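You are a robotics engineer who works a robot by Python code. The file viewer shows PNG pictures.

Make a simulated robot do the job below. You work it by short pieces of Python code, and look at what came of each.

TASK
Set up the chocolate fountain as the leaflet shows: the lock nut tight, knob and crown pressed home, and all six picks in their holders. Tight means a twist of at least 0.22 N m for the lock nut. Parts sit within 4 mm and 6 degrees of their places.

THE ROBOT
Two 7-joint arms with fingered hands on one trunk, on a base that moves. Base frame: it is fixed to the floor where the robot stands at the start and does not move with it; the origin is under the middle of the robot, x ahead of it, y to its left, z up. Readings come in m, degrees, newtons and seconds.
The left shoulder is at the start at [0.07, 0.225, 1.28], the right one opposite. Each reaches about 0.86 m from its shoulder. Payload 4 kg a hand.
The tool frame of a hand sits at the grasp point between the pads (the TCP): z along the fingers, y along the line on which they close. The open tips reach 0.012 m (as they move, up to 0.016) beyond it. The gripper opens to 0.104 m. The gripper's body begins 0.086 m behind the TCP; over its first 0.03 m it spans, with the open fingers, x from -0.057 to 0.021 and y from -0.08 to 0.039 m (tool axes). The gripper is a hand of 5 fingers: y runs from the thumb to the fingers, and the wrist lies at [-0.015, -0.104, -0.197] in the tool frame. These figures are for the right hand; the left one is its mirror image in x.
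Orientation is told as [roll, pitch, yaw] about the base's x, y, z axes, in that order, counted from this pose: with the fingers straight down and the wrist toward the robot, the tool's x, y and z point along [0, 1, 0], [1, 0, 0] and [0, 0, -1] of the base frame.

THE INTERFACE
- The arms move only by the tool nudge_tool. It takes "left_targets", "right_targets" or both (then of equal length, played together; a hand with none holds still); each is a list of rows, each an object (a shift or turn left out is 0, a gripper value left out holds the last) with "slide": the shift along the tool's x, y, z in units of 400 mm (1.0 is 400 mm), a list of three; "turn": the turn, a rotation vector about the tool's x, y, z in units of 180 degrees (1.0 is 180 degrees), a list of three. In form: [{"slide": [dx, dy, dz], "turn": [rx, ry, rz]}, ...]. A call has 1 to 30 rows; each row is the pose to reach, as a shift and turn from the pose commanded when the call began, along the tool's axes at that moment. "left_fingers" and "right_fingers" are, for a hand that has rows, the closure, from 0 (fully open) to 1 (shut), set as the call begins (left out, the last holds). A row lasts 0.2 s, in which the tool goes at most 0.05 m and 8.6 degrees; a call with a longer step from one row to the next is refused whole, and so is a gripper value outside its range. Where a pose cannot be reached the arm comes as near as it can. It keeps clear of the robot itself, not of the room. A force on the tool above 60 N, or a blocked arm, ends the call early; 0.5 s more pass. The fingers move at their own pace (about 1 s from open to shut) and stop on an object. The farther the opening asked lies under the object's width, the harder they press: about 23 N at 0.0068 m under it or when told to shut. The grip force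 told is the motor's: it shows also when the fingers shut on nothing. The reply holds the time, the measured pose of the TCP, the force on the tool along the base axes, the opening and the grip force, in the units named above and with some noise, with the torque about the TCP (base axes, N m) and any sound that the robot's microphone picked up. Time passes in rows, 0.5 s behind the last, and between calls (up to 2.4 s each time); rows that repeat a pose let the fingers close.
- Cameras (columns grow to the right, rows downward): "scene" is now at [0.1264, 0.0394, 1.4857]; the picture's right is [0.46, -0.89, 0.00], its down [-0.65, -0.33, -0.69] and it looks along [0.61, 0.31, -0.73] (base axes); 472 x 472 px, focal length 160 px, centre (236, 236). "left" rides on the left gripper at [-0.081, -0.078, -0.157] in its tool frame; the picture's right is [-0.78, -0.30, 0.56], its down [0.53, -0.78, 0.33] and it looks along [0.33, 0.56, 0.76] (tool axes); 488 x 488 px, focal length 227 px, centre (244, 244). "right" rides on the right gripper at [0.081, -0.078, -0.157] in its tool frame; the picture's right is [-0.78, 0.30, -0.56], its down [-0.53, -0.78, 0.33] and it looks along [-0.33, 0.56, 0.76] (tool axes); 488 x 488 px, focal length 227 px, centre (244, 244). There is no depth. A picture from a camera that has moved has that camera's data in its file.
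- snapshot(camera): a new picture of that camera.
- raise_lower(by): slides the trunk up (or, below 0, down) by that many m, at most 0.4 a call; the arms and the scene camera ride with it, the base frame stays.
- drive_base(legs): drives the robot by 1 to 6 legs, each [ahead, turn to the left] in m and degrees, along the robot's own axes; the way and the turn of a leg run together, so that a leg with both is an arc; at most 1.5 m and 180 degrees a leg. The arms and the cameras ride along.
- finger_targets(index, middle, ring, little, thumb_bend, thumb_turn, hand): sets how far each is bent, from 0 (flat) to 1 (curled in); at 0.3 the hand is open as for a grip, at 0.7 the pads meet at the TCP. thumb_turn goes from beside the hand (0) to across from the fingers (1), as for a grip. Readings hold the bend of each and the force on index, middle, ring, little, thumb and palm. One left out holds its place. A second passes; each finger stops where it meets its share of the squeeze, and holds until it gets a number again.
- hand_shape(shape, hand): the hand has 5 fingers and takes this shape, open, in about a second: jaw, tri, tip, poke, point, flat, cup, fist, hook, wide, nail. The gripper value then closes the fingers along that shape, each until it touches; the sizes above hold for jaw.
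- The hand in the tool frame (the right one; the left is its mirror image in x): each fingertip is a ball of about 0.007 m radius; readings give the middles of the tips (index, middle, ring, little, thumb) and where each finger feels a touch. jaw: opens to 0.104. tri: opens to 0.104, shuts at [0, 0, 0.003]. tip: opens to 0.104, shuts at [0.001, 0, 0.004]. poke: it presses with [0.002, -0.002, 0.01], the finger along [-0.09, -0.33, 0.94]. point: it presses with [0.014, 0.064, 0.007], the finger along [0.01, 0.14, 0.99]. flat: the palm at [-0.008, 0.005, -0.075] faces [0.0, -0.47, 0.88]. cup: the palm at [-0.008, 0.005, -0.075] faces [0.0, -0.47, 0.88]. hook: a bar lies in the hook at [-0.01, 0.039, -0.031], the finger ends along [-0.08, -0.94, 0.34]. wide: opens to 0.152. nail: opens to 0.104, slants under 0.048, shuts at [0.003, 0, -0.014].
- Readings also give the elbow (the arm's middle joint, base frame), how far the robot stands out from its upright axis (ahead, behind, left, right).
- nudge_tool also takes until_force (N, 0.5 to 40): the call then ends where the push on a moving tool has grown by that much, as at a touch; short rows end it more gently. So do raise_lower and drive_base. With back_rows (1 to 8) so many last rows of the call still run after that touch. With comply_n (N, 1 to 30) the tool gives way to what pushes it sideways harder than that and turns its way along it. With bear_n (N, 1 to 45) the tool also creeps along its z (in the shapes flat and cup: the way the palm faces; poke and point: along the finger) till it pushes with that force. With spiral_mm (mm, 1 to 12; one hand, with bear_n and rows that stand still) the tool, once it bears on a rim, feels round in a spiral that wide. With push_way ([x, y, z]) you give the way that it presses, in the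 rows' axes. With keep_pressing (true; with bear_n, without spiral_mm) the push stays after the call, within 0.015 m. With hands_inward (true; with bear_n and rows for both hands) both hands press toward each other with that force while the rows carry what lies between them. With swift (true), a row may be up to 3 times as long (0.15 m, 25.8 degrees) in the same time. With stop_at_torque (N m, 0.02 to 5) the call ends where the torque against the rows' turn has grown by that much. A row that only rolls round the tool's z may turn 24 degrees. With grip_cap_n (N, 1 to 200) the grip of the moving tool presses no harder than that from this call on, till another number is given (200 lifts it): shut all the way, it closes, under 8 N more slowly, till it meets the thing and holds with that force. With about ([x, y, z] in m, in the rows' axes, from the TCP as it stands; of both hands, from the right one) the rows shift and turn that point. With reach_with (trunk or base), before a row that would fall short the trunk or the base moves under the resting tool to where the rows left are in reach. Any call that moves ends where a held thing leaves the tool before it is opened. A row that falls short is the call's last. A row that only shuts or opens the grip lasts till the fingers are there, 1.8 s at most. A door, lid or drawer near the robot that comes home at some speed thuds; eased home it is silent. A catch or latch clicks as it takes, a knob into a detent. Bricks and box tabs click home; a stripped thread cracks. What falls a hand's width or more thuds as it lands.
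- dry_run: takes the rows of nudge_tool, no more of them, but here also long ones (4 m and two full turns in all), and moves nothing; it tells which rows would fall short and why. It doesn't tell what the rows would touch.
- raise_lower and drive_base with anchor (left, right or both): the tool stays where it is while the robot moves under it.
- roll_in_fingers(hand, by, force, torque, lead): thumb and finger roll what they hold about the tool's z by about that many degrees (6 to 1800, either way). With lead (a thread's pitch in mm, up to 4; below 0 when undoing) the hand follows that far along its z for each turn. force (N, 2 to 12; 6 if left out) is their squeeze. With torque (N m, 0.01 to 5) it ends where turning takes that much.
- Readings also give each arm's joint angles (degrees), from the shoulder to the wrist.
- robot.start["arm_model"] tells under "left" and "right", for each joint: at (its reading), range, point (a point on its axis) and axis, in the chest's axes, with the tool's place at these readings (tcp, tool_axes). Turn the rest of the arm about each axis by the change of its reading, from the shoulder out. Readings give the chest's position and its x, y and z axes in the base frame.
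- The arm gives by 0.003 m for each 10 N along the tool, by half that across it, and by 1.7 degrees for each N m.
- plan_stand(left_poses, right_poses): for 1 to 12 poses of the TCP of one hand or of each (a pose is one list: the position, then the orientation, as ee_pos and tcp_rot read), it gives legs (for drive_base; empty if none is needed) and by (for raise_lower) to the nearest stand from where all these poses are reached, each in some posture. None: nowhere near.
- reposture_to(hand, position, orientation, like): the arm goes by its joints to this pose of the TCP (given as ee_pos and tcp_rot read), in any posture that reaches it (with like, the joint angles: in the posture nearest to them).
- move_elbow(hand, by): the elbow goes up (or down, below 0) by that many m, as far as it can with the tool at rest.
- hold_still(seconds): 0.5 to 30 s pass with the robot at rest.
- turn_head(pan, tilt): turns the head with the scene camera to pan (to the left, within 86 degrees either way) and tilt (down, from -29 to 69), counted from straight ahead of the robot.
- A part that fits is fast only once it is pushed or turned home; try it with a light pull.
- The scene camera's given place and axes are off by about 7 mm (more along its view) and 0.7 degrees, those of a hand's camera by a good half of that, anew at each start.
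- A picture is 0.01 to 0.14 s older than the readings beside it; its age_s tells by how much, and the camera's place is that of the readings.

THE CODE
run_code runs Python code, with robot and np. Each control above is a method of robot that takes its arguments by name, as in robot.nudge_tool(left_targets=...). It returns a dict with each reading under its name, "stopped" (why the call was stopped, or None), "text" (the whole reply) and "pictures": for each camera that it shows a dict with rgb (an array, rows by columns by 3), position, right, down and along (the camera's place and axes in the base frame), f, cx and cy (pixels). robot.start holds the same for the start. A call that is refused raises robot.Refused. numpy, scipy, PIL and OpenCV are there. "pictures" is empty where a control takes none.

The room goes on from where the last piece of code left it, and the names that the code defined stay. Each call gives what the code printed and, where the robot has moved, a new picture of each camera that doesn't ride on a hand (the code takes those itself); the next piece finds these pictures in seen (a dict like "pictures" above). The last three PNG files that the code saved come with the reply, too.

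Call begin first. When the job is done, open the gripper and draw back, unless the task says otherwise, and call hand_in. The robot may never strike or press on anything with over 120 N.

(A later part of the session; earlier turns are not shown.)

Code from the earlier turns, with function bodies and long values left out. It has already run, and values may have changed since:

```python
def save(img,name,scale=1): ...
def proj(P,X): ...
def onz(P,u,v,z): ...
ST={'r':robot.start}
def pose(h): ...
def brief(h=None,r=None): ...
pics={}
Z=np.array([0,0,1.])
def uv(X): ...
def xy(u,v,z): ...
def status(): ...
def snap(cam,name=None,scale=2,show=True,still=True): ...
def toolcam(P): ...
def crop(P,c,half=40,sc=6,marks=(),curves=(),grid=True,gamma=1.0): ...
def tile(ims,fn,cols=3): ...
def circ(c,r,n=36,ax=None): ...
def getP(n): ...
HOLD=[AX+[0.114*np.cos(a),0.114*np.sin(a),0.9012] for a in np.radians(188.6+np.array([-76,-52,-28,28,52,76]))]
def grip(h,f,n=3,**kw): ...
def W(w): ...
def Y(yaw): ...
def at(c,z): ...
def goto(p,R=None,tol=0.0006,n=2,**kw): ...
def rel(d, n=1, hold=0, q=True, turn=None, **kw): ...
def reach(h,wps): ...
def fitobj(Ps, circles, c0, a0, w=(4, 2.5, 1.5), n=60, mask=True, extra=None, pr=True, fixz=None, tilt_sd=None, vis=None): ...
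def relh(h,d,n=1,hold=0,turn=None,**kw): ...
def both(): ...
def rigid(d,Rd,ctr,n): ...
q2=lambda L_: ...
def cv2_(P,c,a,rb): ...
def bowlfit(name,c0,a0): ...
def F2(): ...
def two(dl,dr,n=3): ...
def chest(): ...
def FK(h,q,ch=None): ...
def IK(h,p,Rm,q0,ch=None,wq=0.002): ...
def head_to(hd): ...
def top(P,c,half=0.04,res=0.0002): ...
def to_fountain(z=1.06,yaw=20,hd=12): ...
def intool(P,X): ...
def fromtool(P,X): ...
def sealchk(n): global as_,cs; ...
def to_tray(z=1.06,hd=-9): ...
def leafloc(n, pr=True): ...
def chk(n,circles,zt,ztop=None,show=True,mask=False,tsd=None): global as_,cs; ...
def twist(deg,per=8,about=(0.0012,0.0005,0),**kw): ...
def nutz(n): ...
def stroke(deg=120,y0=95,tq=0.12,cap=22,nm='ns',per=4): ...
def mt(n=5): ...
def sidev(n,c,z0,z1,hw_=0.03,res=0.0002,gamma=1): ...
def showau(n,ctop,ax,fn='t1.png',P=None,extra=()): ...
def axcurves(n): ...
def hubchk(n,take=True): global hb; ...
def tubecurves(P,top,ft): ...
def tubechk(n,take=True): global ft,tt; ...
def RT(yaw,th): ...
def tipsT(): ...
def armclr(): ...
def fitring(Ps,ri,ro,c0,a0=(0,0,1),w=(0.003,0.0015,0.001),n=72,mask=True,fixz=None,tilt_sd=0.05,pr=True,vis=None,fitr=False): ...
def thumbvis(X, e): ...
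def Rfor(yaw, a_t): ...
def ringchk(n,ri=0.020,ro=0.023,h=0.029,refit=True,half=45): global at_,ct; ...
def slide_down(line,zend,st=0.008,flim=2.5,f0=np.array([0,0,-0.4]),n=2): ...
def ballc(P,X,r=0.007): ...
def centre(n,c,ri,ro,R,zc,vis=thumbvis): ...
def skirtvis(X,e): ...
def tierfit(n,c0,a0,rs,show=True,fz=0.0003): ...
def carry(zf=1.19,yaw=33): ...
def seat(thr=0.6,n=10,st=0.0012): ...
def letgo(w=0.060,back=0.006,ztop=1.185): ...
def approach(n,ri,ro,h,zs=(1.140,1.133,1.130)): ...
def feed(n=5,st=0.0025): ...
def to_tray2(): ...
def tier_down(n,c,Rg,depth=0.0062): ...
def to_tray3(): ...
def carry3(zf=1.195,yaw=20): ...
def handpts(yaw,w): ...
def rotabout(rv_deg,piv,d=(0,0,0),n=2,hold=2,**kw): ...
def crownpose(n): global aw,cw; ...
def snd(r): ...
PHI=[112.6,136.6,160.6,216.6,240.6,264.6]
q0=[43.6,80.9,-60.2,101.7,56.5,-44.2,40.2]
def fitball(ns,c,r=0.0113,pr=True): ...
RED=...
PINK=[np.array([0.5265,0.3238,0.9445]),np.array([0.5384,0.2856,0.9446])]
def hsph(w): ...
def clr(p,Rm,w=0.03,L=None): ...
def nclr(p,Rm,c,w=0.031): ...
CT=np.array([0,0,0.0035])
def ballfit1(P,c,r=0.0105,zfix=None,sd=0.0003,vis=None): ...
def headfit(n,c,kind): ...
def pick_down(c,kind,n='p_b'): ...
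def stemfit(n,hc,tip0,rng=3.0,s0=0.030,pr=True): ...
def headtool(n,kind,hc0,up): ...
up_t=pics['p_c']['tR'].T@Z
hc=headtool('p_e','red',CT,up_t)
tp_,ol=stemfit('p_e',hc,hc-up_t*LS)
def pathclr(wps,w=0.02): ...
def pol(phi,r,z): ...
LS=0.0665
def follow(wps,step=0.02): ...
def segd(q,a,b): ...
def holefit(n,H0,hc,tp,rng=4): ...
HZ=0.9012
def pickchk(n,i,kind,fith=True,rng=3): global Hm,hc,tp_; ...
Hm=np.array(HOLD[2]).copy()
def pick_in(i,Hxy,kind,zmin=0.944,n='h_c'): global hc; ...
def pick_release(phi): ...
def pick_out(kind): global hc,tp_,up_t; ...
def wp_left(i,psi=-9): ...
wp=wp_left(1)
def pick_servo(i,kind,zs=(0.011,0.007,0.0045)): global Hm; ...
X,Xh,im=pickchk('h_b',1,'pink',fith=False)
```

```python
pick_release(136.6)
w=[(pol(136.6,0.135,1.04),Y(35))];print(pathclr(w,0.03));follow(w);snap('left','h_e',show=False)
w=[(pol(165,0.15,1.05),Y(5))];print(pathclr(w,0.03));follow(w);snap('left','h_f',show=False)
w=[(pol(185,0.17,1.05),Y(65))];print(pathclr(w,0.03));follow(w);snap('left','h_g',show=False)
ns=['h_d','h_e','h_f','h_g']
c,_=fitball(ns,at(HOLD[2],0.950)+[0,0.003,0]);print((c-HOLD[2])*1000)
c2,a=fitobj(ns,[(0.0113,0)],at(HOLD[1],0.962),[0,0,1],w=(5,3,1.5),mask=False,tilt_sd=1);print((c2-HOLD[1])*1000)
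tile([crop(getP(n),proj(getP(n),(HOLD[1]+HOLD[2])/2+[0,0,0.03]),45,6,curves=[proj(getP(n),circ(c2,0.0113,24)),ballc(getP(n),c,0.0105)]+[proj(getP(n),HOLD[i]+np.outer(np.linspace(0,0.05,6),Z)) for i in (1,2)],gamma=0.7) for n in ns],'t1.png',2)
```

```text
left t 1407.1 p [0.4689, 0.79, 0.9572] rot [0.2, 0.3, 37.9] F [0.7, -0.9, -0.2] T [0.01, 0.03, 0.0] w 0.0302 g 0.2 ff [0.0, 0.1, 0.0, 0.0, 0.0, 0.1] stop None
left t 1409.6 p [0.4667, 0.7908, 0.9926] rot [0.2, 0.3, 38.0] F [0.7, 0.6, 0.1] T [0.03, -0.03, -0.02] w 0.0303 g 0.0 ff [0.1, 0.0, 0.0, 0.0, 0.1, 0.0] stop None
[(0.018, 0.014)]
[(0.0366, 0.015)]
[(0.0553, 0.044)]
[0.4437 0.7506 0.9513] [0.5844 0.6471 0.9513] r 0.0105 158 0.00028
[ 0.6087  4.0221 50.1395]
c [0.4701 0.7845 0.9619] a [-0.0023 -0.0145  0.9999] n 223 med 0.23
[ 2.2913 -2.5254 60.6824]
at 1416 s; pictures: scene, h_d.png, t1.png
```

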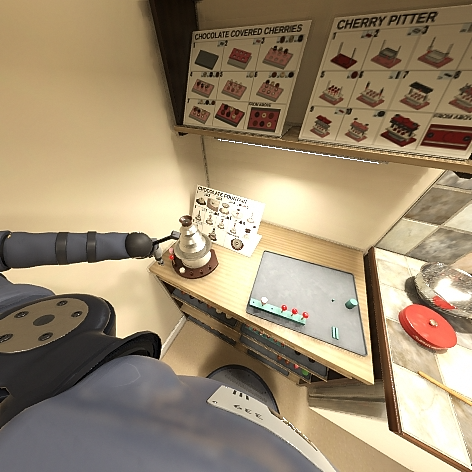

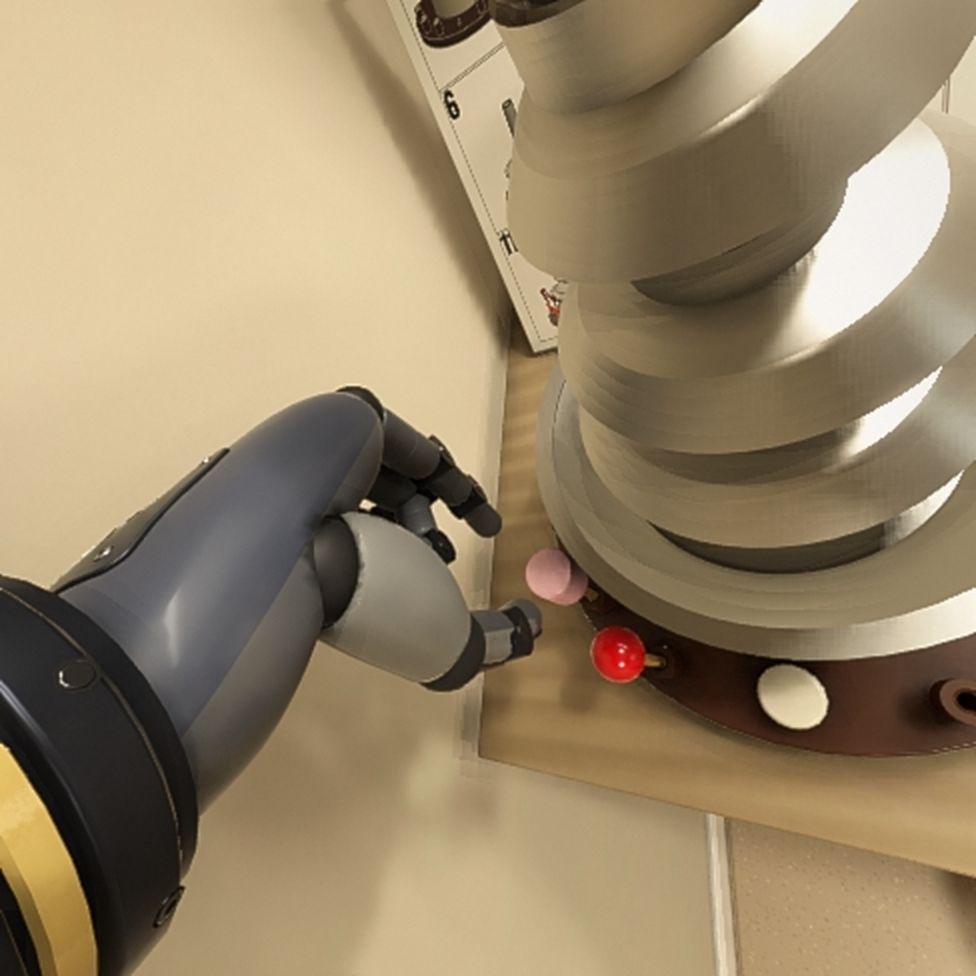

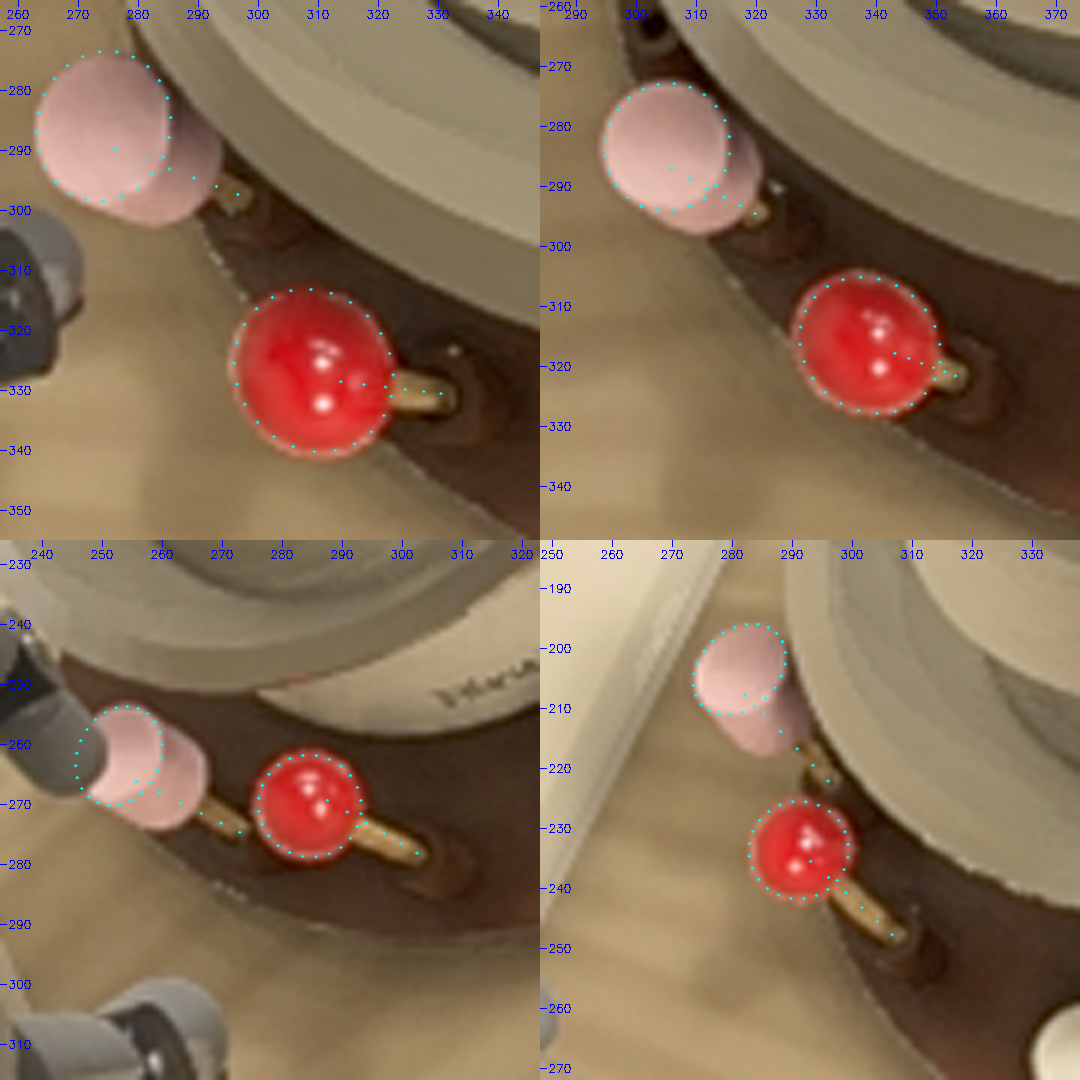

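```python
back=[(pol(215,0.185,1.05),Y(75)),(xy(0.60,0.36,1.05),Y(60)),(xy(0.62,0.18,1.03),Y(30))]
print(pathclr(back,0.03));follow(back,0.03)
grip('left',W(0.034),3)
Rg=Y(22);goto(RED[1]+[0,0,0.035]-Rg@CT,Rg)
c=pick_down(RED[1],'red');brief('left')
pick_out('red')
wp=wp_left(0);print(pathclr(wp),reach('left',wp))
```

```text
[(0.0712, 0.112), (0.0872, 0.209), (0.1326, 0.353)]
miss [  0.3  -1.2 -34.6]
miss [ -0.9   0.3 -12.2]
miss [ 0.1 -0.2 -3.4]
miss [-0.1 -0.1 -0.8]
miss [-0.1  0.3 -0.3]
left t 1430.6 p [0.5621, 0.2095, 0.9383] rot [-0.1, -0.1, 22.0] F [0.3, 0.4, 0.4] T [-0.01, 0.02, 0.0] w 0.0324 g 0.0 ff [0.0, 0.0, 0.0, 0.0, 0.0, 0.0] stop None
left t 1432.8 p [0.5621, 0.2095, 0.9382] rot [-0.1, -0.1, 22.0] F [0.1, 0.4, -0.7] T [-0.03, 0.02, 0.01] w 0.0176 g 4.3 ff [3.3, 0.1, 0.0, 0.0, 3.4, 0.0] stop None
[[0.0004, 0.0154, 0.0046], [0.0089, -0.0044, -0.0546], [0.0251, -0.0061, -0.062], [0.0363, -0.007, -0.0676], [-0.0008, -0.0162, 0.0028]]
left t 1436.2 p [0.562, 0.2083, 0.9745] rot [-0.1, -0.1, 22.0] F [-0.1, -0.4, -0.3] T [0.03, -0.01, 0.03] w 0.0176 g 4.0 ff [3.4, 0.1, 0.0, 0.1, 3.2, 0.1] stop None
[-0.0004  0.0018  0.0035]
tip px [287.5 297. ] tip [-0.0007 -0.0022  0.0699] lean [-3.5 -1.9]
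[(0.2191, 0.449), (0.1363, 0.353), (0.0884, 0.209), (0.0702, 0.114), (0.0513, 0.051), (0.0376, 0.016), (0.023, 0.012), (0.0136, 0.012)] (True, 'every row is in reach')
at 1438 s; pictures: scene, t1.png
```

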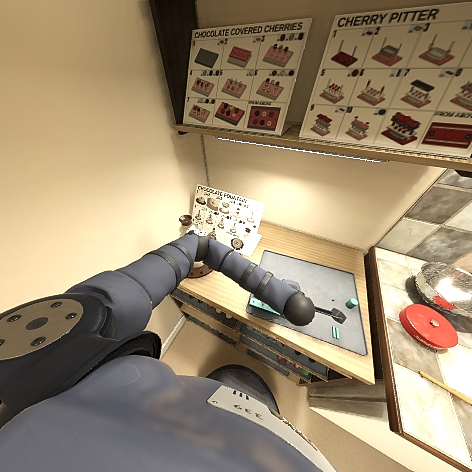

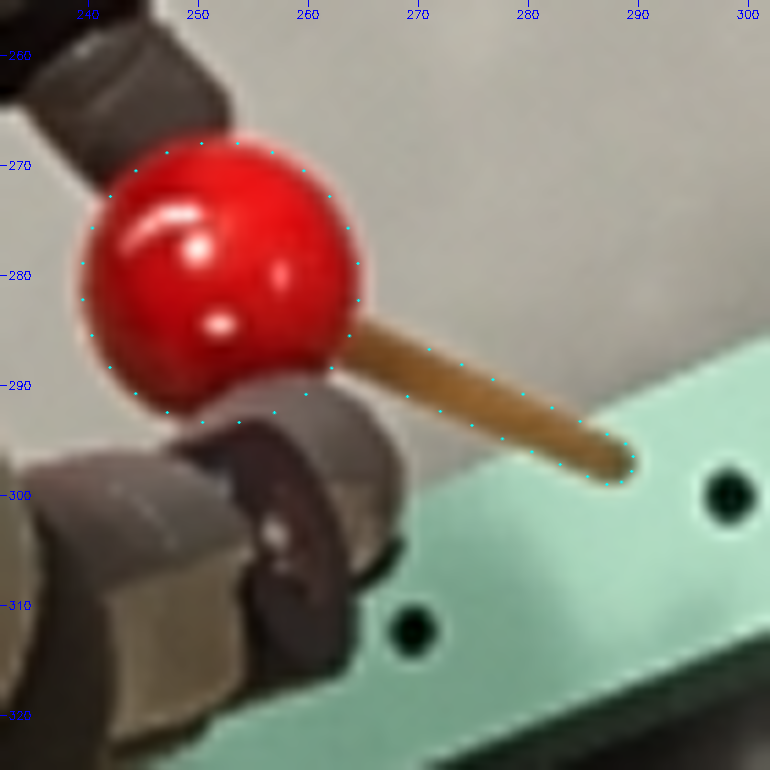

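```python
P=getP('h_d')
for px in [(240,378),(243,300),(250,220)]: print(uv(onz(P,*px,0.86)))
save(top('h_d',xy(0.62,0.73,0.86),0.12,0.0004),'t1.png')
up=(hc-tp_)/np.linalg.norm(hc-tp_)
Rf=Rfor(PHI[0]-90-8,up);p=at(HOLD[0],HZ+0.018)-Rf@tp_
print(clr(p,Rf,0.02),clr(p-[0,0,0.035],Rf,0.031))
q,e=IK('left',p,Rf,q0);print(q.round(),[uv(a).round(3) for a in FK('left',q)[2][3:]])
```

```text
[0.5158 0.7748 0.86  ]
[0.618  0.7793 0.86  ]
[0.7509 0.777  0.86  ]
(np.float64(0.0173), 0, np.float64(0.015)) (np.float64(0.0076), 3, np.float64(0.015))
[ 34.  83. -62.  82.  88. -21.  -0.] [array([0.268, 0.669, 1.326]), array([0.354, 0.694, 1.279]), array([0.54 , 0.705, 1.18 ]), array([0.576, 0.707, 1.138])]
at 1438 s; pictures: t1.png
```

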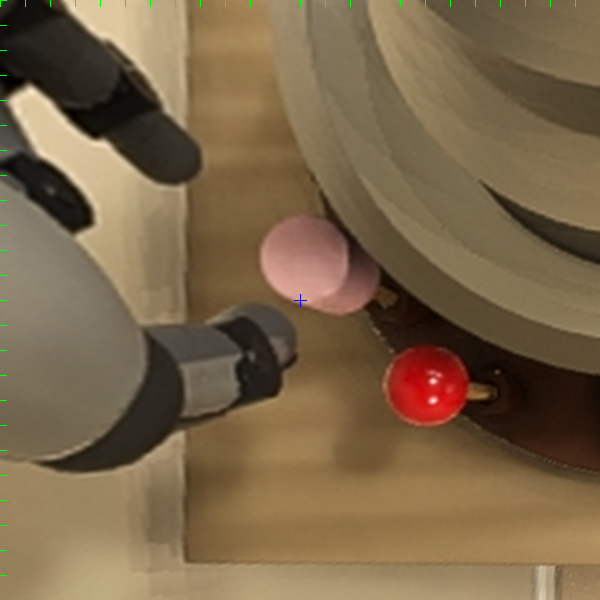

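```python
def upright(i,yaw,z=0.018):
    global hc,tp_
    snap('left','h_a',show=False)
    up=(hc-tp_)/np.linalg.norm(hc-tp_)
    hc=headtool('h_a',KIND[i],hc,up);tp_,ol=stemfit('h_a',hc,tp_,rng=4)
    up=(hc-tp_)/np.linalg.norm(hc-tp_)
    Rf=Rfor(yaw,up);p=at(HOLD[i],HZ+z)-Rf@tp_
    print('theta %.1f side %.1f'%(np.degrees(np.arctan2(-up[0],-up[2])),np.degrees(up[1])),clr(p,Rf,0.02),clr(p-[0,0,0.035],Rf,0.031))
    return p,Rf
KIND=['red','pink','red','red','pink','red']
follow(wp[:-1]);status()
p,Rf=upright(0,PHI[0]-90-8)
c_=clr(p-[0,0,0.035],Rf,0.031)
if c_[0]>0.004 and c_[2]>0.005:
    goto(p,Rf,step=0.012);status()
    X=pick_servo(0,'red')
```

```text
base uv [0.1724 0.1161] head 12.4 chest z 1.364 stop None
  left uv [0.6599 0.6969 1.0541] rot [0.1, -0.1, 13.7] elbow [0.2621 0.6736 1.3505] q [56.7, 87.1, -75.2, 85.2, 90.9, -34.3, -1.5]
  right uv [ 0.4531 -0.3332  1.2991] rot [-0.5, -0.2, -0.2] elbow [ 0.0383 -0.3479  1.4626] q [68.7, 136.7, -50.4, 136.7, 104.6, -59.9, 22.5]
tip px [285.1 295.2] tip [0.0009 0.0007 0.07  ] lean [0.2 1.6]
theta 1.2 side 0.0 (np.float64(0.0167), 0, np.float64(0.011)) (np.float64(0.0085), 3, np.float64(0.011))
base uv [0.1724 0.1161] head 12.4 chest z 1.3645 stop None
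  left uv [0.6591 0.6961 0.9873] rot [-1.1, -0.2, 14.7] elbow [0.2823 0.6675 1.3264] q [50.5, 82.5, -77.9, 79.6, 93.7, -25.3, -3.7]
  right uv [ 0.4526 -0.3331  1.2992] rot [-0.5, -0.2, -0.2] elbow [ 0.0383 -0.3479  1.4626] q [68.7, 136.7, -50.4, 136.7, 104.6, -59.9, 22.5]
tip-hole [-2.1 -1.3 16.5] hole-nom [0.9 0.1] sc 1.11 20 head-tip [2.  1.5] hc [0.3 0.9 3.5] w 0.0194 F [0.06, -0.02, -0.11]
tip-hole [ 0.2 -0.4 10. ] hole-nom [-0.1 -1. ] sc 1.03 18 head-tip [2.3 1.4] hc [0.3 1.  3.5] w 0.0195 F [0.17, 0.02, 0.09]
tip-hole [ 0.3 -1.2  8.9] hole-nom [0.2 0.5] sc 0.98 15 head-tip [1.9 1.6] hc [-0.4  1.1  3.5] w 0.0196 F [-0.2, 0.0, 0.51]
tip-hole [ 1.2 -0.5  4.3] hole-nom [-0.2  0.2] sc 0.94 12 head-tip [1.1 1.4] hc [-0.2  0.9  3.5] w 0.0188 F [0.05, -0.07, -0.03]
at 1457 s; pictures: scene, t1.png, t2.png
```

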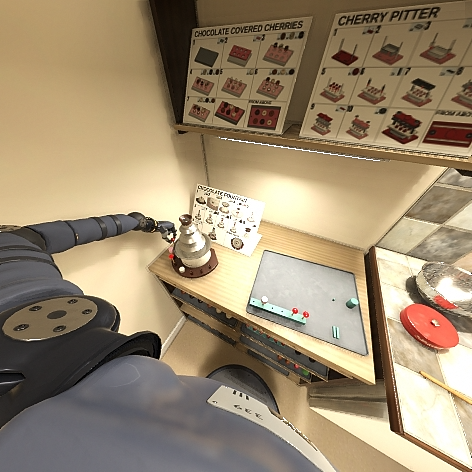

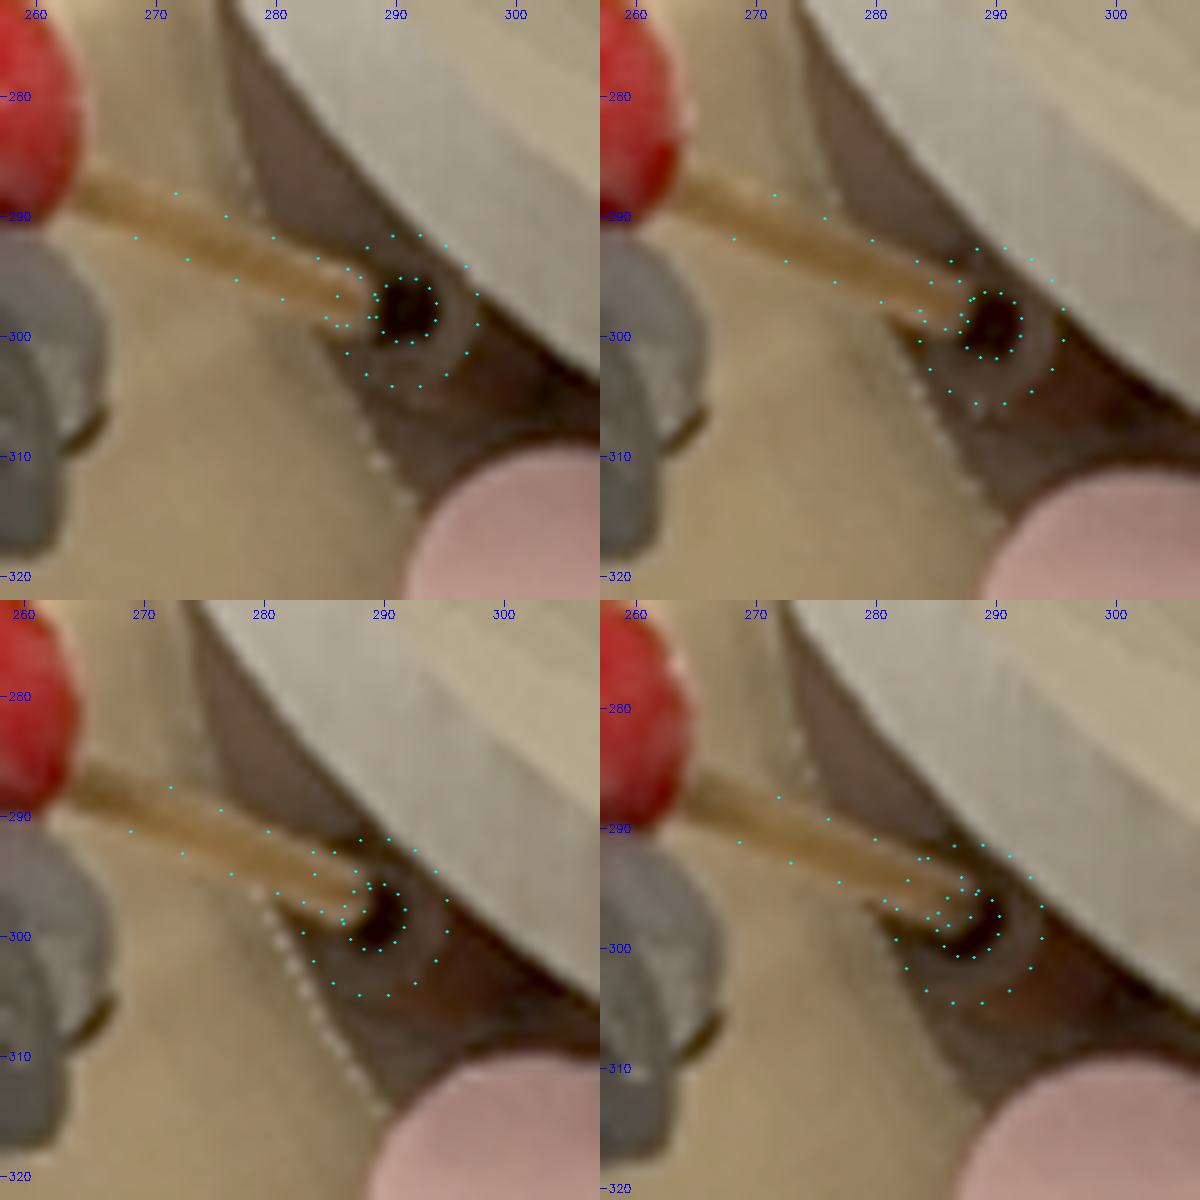

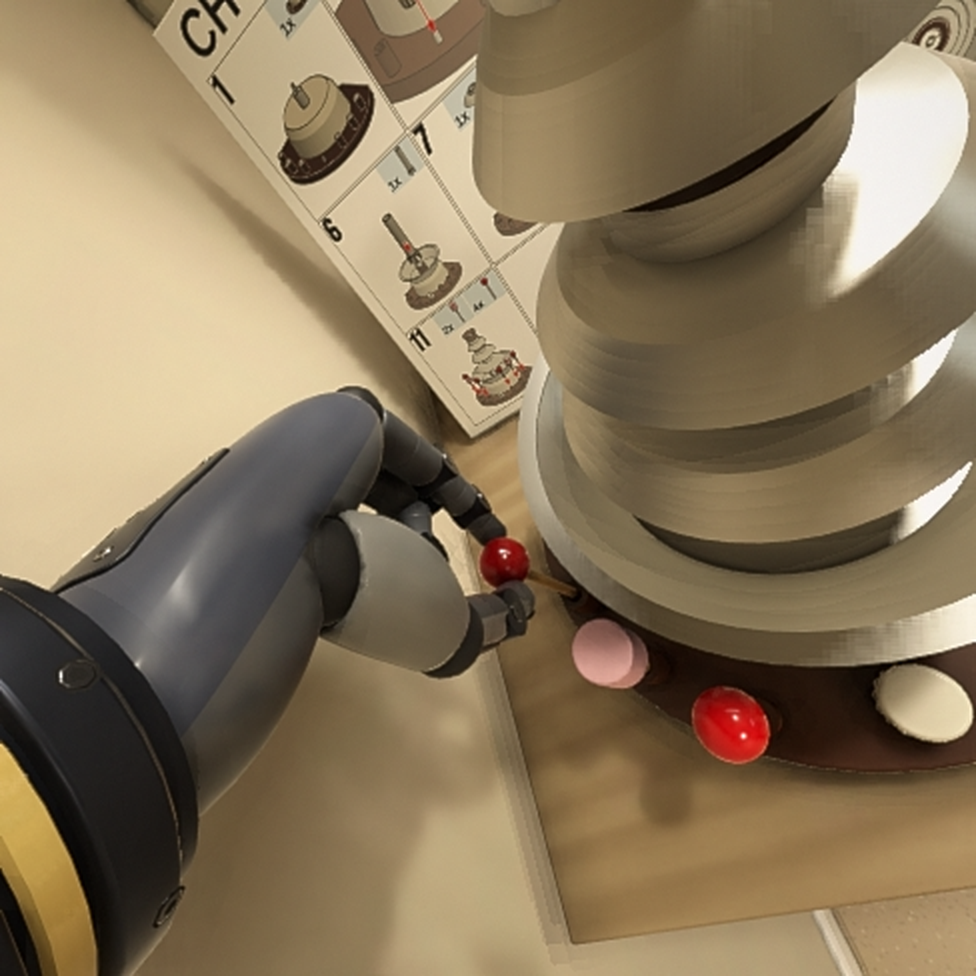

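```python
def pick_enter(i,X):
    rel(np.r_[(Hm-X)[:2]*0.6,-0.0022],1,3);print(ST['r']['left_mean force'])
    if ST['r']['left_mean force'][2]<1.0:
        rel([0,0,-0.003],1,3);print(ST['r']['left_mean force'])
    f=ST['r']['left_mean force'][2]
    X,Xh,im=pickchk('h_b',i,KIND[i],fith=False);save(im,'t2.png')
    if f<1.0 and ST['r']['left_mean force'][2]<1.0: pick_in(i,np.array(HOLD[i])+[0,-0.0004,0],KIND[i])
pick_enter(0,X)
```

```text
[0.06, -0.2, -0.48]
[-0.11, 0.15, -0.44]
tip-hole [ 1.4  0.5 -1.2] hole-nom [-0.2  0.2] sc 0.00 0 head-tip [0.9 0.9] hc [-0.2  0.9  3.5] w 0.0188 F [0.31, -0.31, 0.07]
head [1.3 1.1] z 0.9623 [0.25, -0.03, -0.26] 0.0169 [3.2, 0.1, 0.0, 0.0, 2.9, 0.0] []
head [0.  0.3] z 0.9606 [-0.04, 0.08, -0.18] 0.0168 [3.2, 0.0, 0.0, 0.1, 2.8, 0.0] []
head [0.7 0.4] z 0.9582 [0.11, -0.06, 0.06] 0.0168 [3.2, 0.0, 0.1, 0.0, 2.8, 0.1] []
head [-1.6  0.6] z 0.9549 [0.26, 0.18, 0.21] 0.0168 [3.2, 0.1, 0.1, 0.0, 2.7, 0.0] []
head [ 1.  -0.3] z 0.9542 [-0.06, 0.06, -0.37] 0.0168 [3.1, 0.1, 0.0, 0.0, 2.8, 0.1] []
head [-0.3 -0.7] z 0.9524 [0.25, -0.05, -0.42] 0.0167 [3.0, 0.0, 0.1, 0.0, 2.8, 0.1] []
head [-0.4  0. ] z 0.9504 [0.28, 0.17, 0.21] 0.0167 [3.1, 0.0, 0.0, 0.1, 2.8, 0.0] []
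head [-0.1  0.6] z 0.9505 [-0.42, -0.45, 1.51] 0.0171 [3.4, 0.0, 0.1, 0.1, 3.6, 0.0] []
at 1467 s; pictures: scene, t2.png, t1.png
```

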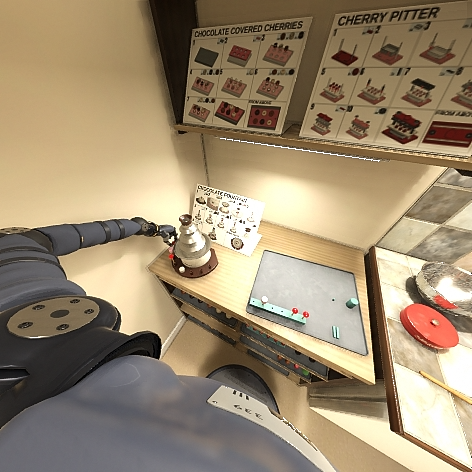

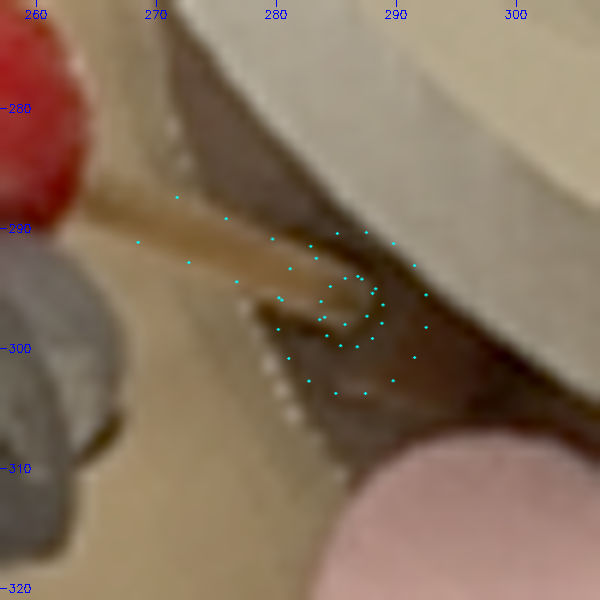

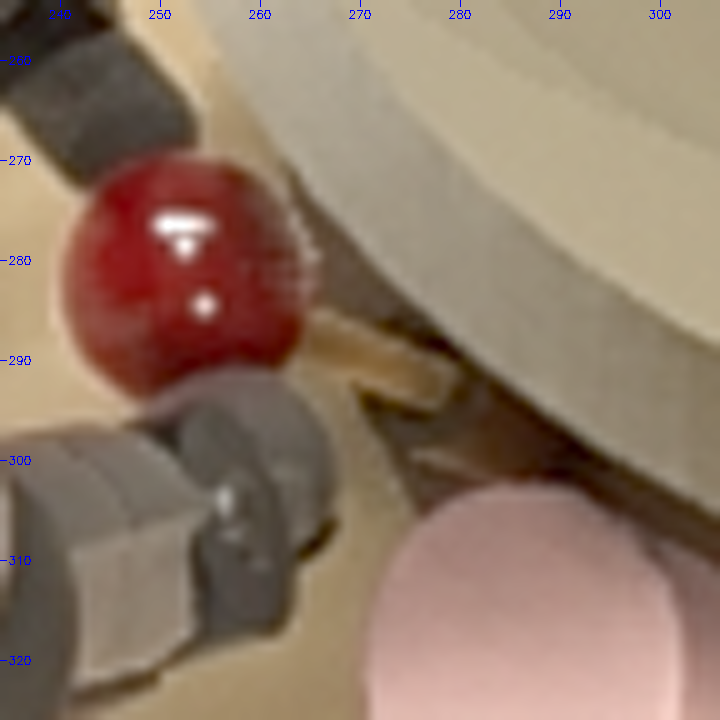

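```python
pick_release(112.6)
back=[(pol(112.6,0.117,1.05),Y(16)),(pol(135,0.13,1.06),Y(32)),(pol(160,0.145,1.06),Y(45)),(pol(185,0.165,1.06),Y(60)),(pol(215,0.185,1.06),Y(65)),(xy(0.60,0.36,1.05),Y(50)),(xy(0.64,0.16,1.03),Y(10))]
print(pathclr(back,0.03));follow(back,0.03)
for th in (-10,-15,-20,-25):
    Rm=RT(PHI[4]-270+4,th)
    print(th,[clr(at(HOLD[4],z)-Rm@CT,Rm,0.031) for z in (0.95,0.975,1.0,1.03)])
    for yaw in (-10,5):
        print('  ',yaw,[reach('left',[(at(c,1.0),RT(yaw,th)),(at(c,0.937),RT(yaw,th))])[0] for c in (RED[2],RED[3],PINK[1])],IK('left',at(RED[3],0.937),RT(yaw,th),ST['r']['left_joint angles'])[0].round())
```

```text
left t 1469.6 p [0.5057, 0.8141, 0.9539] rot [-1.1, -0.2, 14.7] F [0.1, -0.7, -0.5] T [-0.01, 0.0, 0.03] w 0.0297 g 0.0 ff [0.1, 0.1, 0.0, 0.0, 0.1, 0.0] stop None
left t 1471.9 p [0.5041, 0.8182, 0.9884] rot [-1.1, -0.2, 14.7] F [0.0, 0.6, 0.5] T [0.0, 0.01, 0.0] w 0.0297 g 0.0 ff [0.0, 0.0, 0.1, 0.0, 0.0, 0.0] stop None
[(0.0167, 0.007), (0.0216, 0.012), (0.0376, 0.016), (0.0513, 0.049), (0.0702, 0.11), (0.0884, 0.204), (0.1354, 0.35)]
-10 [(np.float64(0.0114), 13, np.float64(0.18)), (np.float64(0.0128), 0, np.float64(0.18)), (np.float64(0.0281), 17, np.float64(0.18)), (np.float64(0.0303), 18, np.float64(0.18))]
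   -10 [True, True, True] [  61.    1. -103.   94.   21.  -81.   80.]
   5 [True, True, True] [  59.   -3. -101.   89.   21.  -91.   89.]
-15 [(np.float64(0.0138), 13, np.float64(0.194)), (np.float64(0.0128), 0, np.float64(0.194)), (np.float64(0.0284), 0, np.float64(0.194)), (np.float64(0.0363), 18, np.float64(0.194))]
   -10 [True, True, True] [  61.   -2. -105.   92.   21.  -85.   78.]
   5 [True, True, True] [  59.   -6. -102.   86.   22.  -94.   87.]
-20 [(np.float64(0.0161), 13, np.float64(0.208)), (np.float64(0.0128), 0, np.float64(0.208)), (np.float64(0.0284), 0, np.float64(0.208)), (np.float64(0.0424), 18, np.float64(0.208))]
   -10 [True, True, True] [  62.   -5. -106.   89.   21.  -89.   77.]
   5 [True, True, True] [  59.   -9. -104.   82.   23.  -97.   85.]
-25 [(np.float64(0.0185), 0, np.float64(0.221)), (np.float64(0.0128), 0, np.float64(0.221)), (np.float64(0.0284), 0, np.float64(0.221)), (np.float64(0.0487), 18, np.float64(0.221))]
   -10 [True, True, True] [  62.   -8. -108.   86.   21.  -92.   75.]
   5 [True, True, True] [  59.  -13. -105.   78.   24. -100.   82.]
at 1481 s; pictures: scene, h_d.png
```

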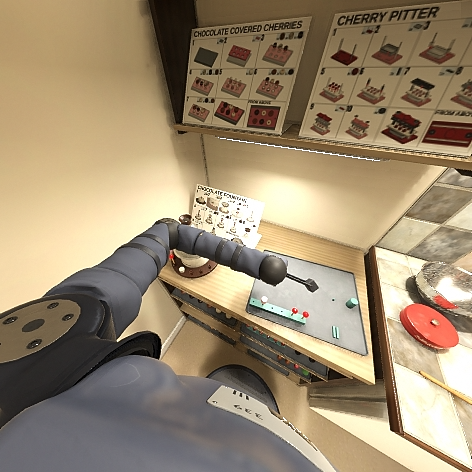

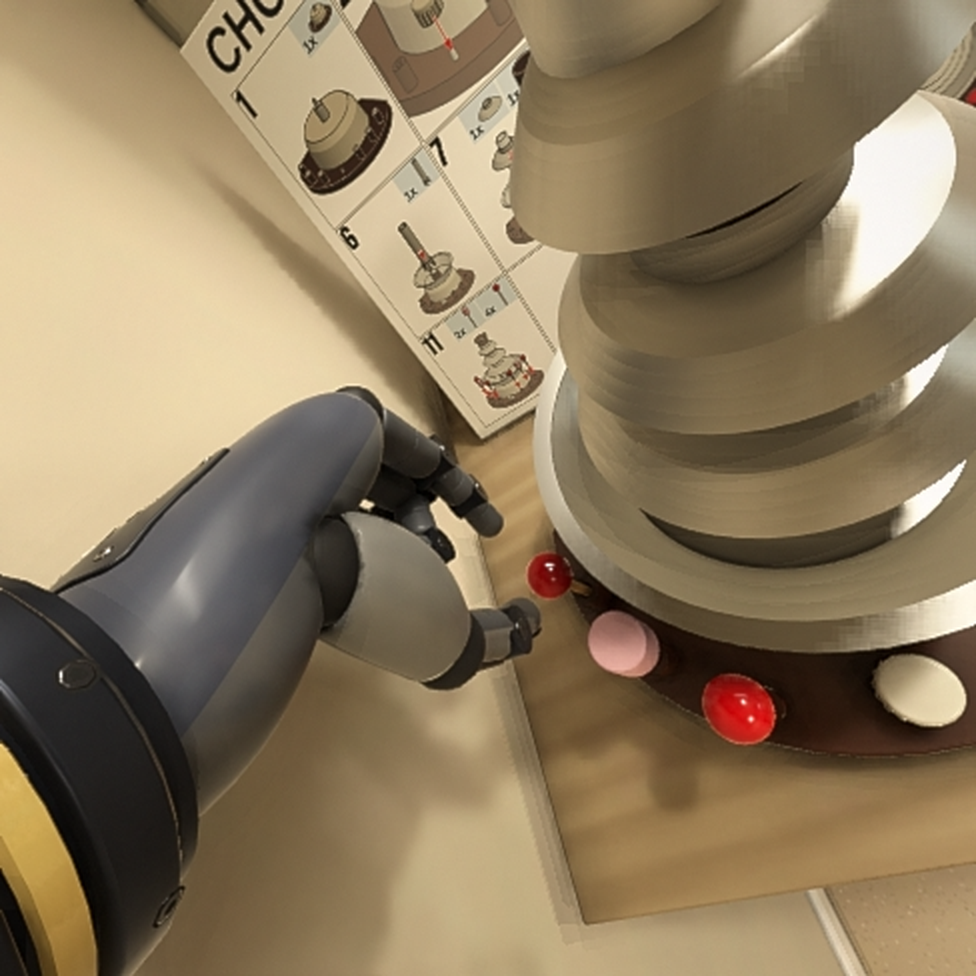

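```python
grip('left',W(0.034),3)
Rg=RT(8,-20);goto(RED[2]+[0,0,0.04]-Rg@CT,Rg)
c=pick_down(RED[2],'red');brief('left')
save(pics['p_b']['rgb'],'t2.png',2)
pick_out('red')
def wp_right(i,psi=4):
    up=(hc-tp_)/np.linalg.norm(hc-tp_);yaw=PHI[i]-270+psi
    w=[(xy(0.64,0.20,1.05),Rfor(0,up)),(xy(0.66,0.36,1.06),Rfor(-10 if i<5 else 0,up))]
    if i==3: w.append((pol(240,0.16,1.06),Rfor(-30,up)))
    w+=[(pol(PHI[i],0.135,1.055),Rfor(yaw,up))]
    return w
wp=wp_right(3);print(pathclr(wp),reach('left',wp))
```

```text
miss [  0.1   0.7 -40.6]
miss [  1.3  -0.9 -11.3]
miss [ 0.2  0.9 -2.8]
miss [ 0.2 -0.1 -0.5]
left t 1489.9 p [0.5725, 0.1705, 0.9377] rot [20.2, 0.5, 8.0] F [0.7, 0.3, 0.2] T [0.06, -0.02, 0.01] w 0.0323 g 0.1 ff [0.1, 0.1, 0.0, 0.0, 0.1, 0.1] stop None
left t 1492.1 p [0.5726, 0.1704, 0.9378] rot [20.2, 0.5, 8.0] F [0.0, 0.1, -0.1] T [-0.04, 0.02, 0.01] w 0.0166 g 4.2 ff [3.6, 0.1, 0.0, 0.0, 3.9, 0.0] stop None
[[-0.0004, 0.0166, 0.0043], [0.0079, -0.003, -0.0541], [0.0252, -0.0065, -0.0624], [0.0376, -0.0065, -0.0665], [-0.0009, -0.016, 0.0032]]
left t 1495.8 p [0.575, 0.1695, 0.9757] rot [20.2, 0.5, 8.0] F [0.3, 0.3, 0.3] T [-0.02, -0.03, 0.01] w 0.0175 g 4.1 ff [2.7, 0.0, 0.1, 0.0, 2.6, 0.0] stop None
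[-0.0022 -0.001   0.0035]
tip px [305.7 285. ] tip [-0.0245 -0.0017  0.0662] lean [-1.4  0.5]
[(0.2768, 0.539), (0.1289, 0.374), (0.0645, 0.229), (0.0392, 0.13)] (True, 'every row is in reach')
at 1497 s; pictures: scene, t2.png, t1.png
```

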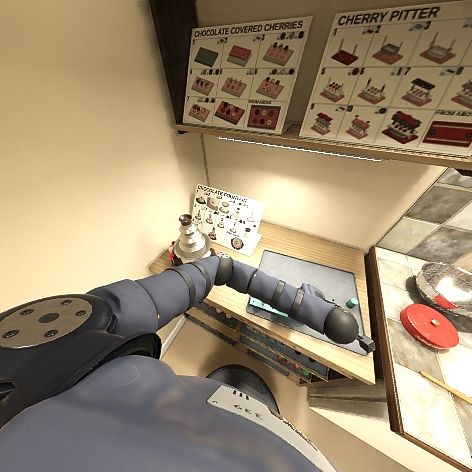

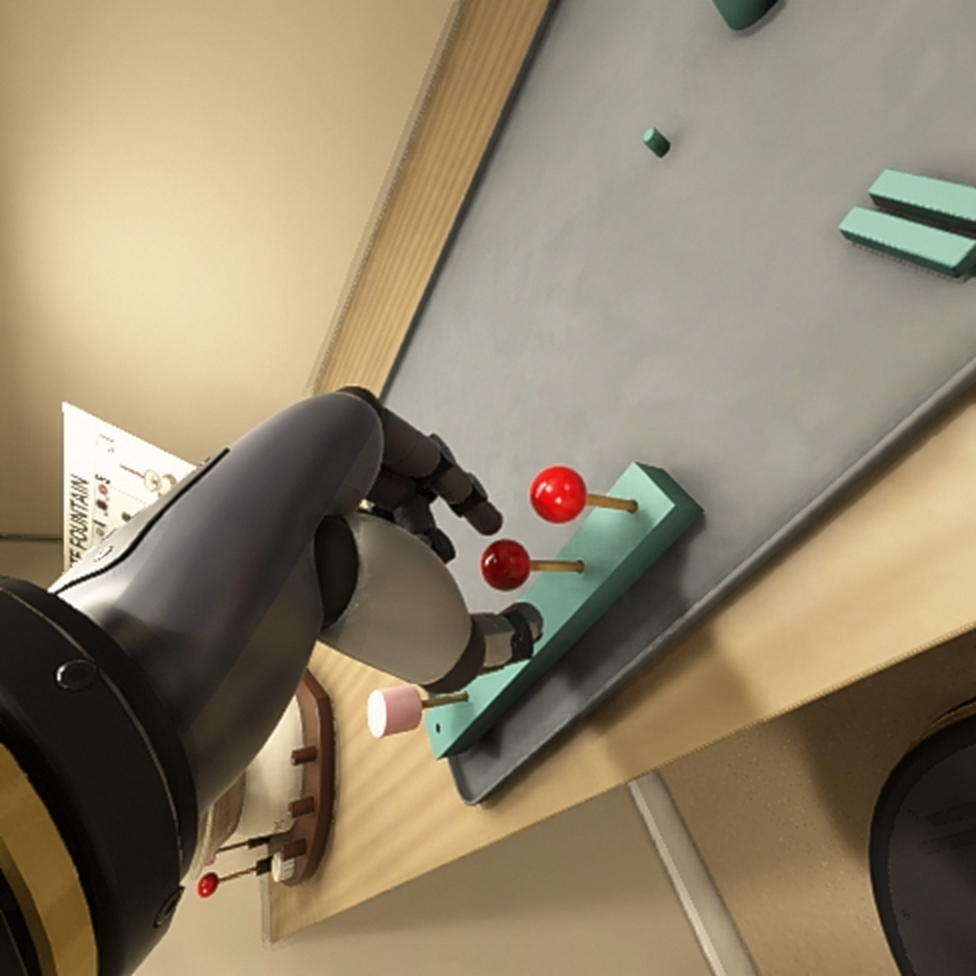

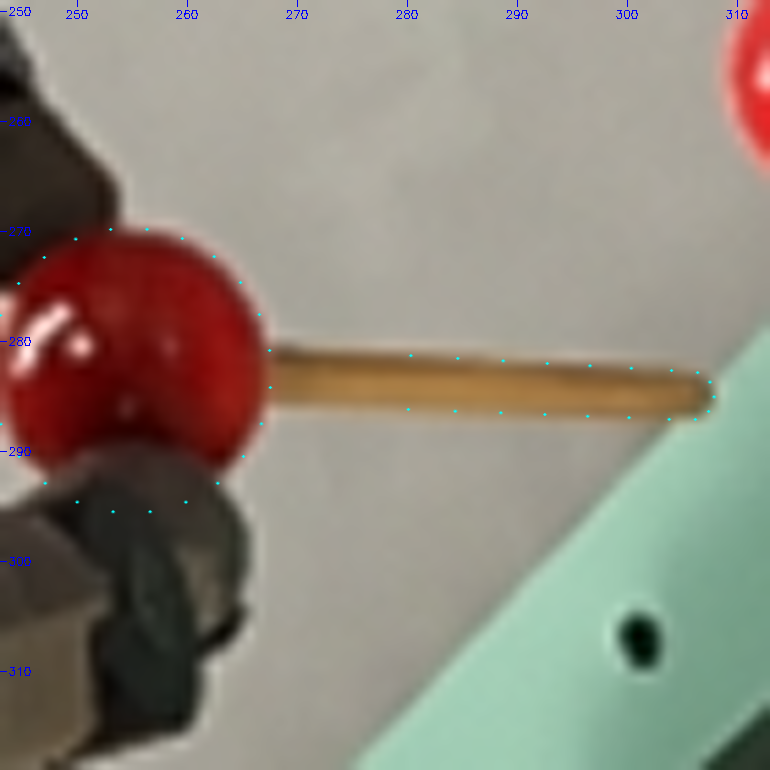

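```python
follow(wp);status();print(armclr())
p,Rf=upright(3,PHI[3]-270+4)
c_=clr(p-[0,0,0.035],Rf,0.031)
if c_[0]>0.006:
    goto(p,Rf,step=0.012);status()
    X=pick_servo(3,'red')
```

```text
base uv [0.1724 0.1161] head 12.4 chest z 1.3644 stop None
  left uv [0.5619 0.5292 1.0548] rot [19.5, -0.6, -48.9] elbow [0.1994 0.6683 1.3845] q [58.3, 100.0, -85.8, 118.6, 108.1, -25.7, -67.5]
  right uv [ 0.4507 -0.3325  1.2992] rot [-0.4, -0.3, -0.2] elbow [ 0.0342 -0.3515  1.4604] q [68.7, 136.7, -50.3, 136.7, 104.7, -60.0, 22.4]
0.19776161849914245
tip px [307.6 284.8] tip [-0.0264 -0.0026  0.0658] lean [-1.5  0.1]
theta -20.4 side 1.4 (np.float64(0.0162), 0, np.float64(0.12)) (np.float64(0.0147), 0, np.float64(0.12))
base uv [0.1724 0.1161] head 12.4 chest z 1.3644 stop None
  left uv [0.5777 0.5367 0.9898] rot [20.3, -1.6, -49.5] elbow [0.2358 0.673  1.3596] q [54.6, 92.0, -91.8, 109.0, 119.3, -17.3, -83.8]
  right uv [ 0.4517 -0.3323  1.2982] rot [-0.4, -0.3, -0.2] elbow [ 0.0379 -0.3489  1.4611] q [68.7, 136.7, -50.3, 136.7, 104.7, -60.0, 22.4]
tip-hole [-3.8  0.6 16.8] hole-nom [1.4 0.2] sc 1.40 24 head-tip [ 0.7 -0.8] hc [-3.4 -0.8  3.5] w 0.0184 F [0.07, 0.08, -0.28]
tip-hole [ 0.2 -0.5 10.2] hole-nom [0.9 0. ] sc 1.32 24 head-tip [ 0.4 -0.6] hc [-3.4 -0.9  3.5] w 0.0184 F [-0.21, -0.18, -0.14]
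tip-hole [-0.4 -0.1  6.9] hole-nom [ 1.5 -0.4] sc 1.46 18 head-tip [ 0.8 -0.9] hc [-3.3 -0.7  3.6] w 0.0184 F [0.12, 0.27, 0.47]
tip-hole [-1.7  0.   7.6] hole-nom [ 1.9 -0.1] sc 1.40 17 head-tip [ 2.5 -0.6] hc [-2.4 -0.4  3.6] w 0.0156 F [-0.41, -0.17, 5.1]
at 1513 s; pictures: scene, t1.png, t2.png
```

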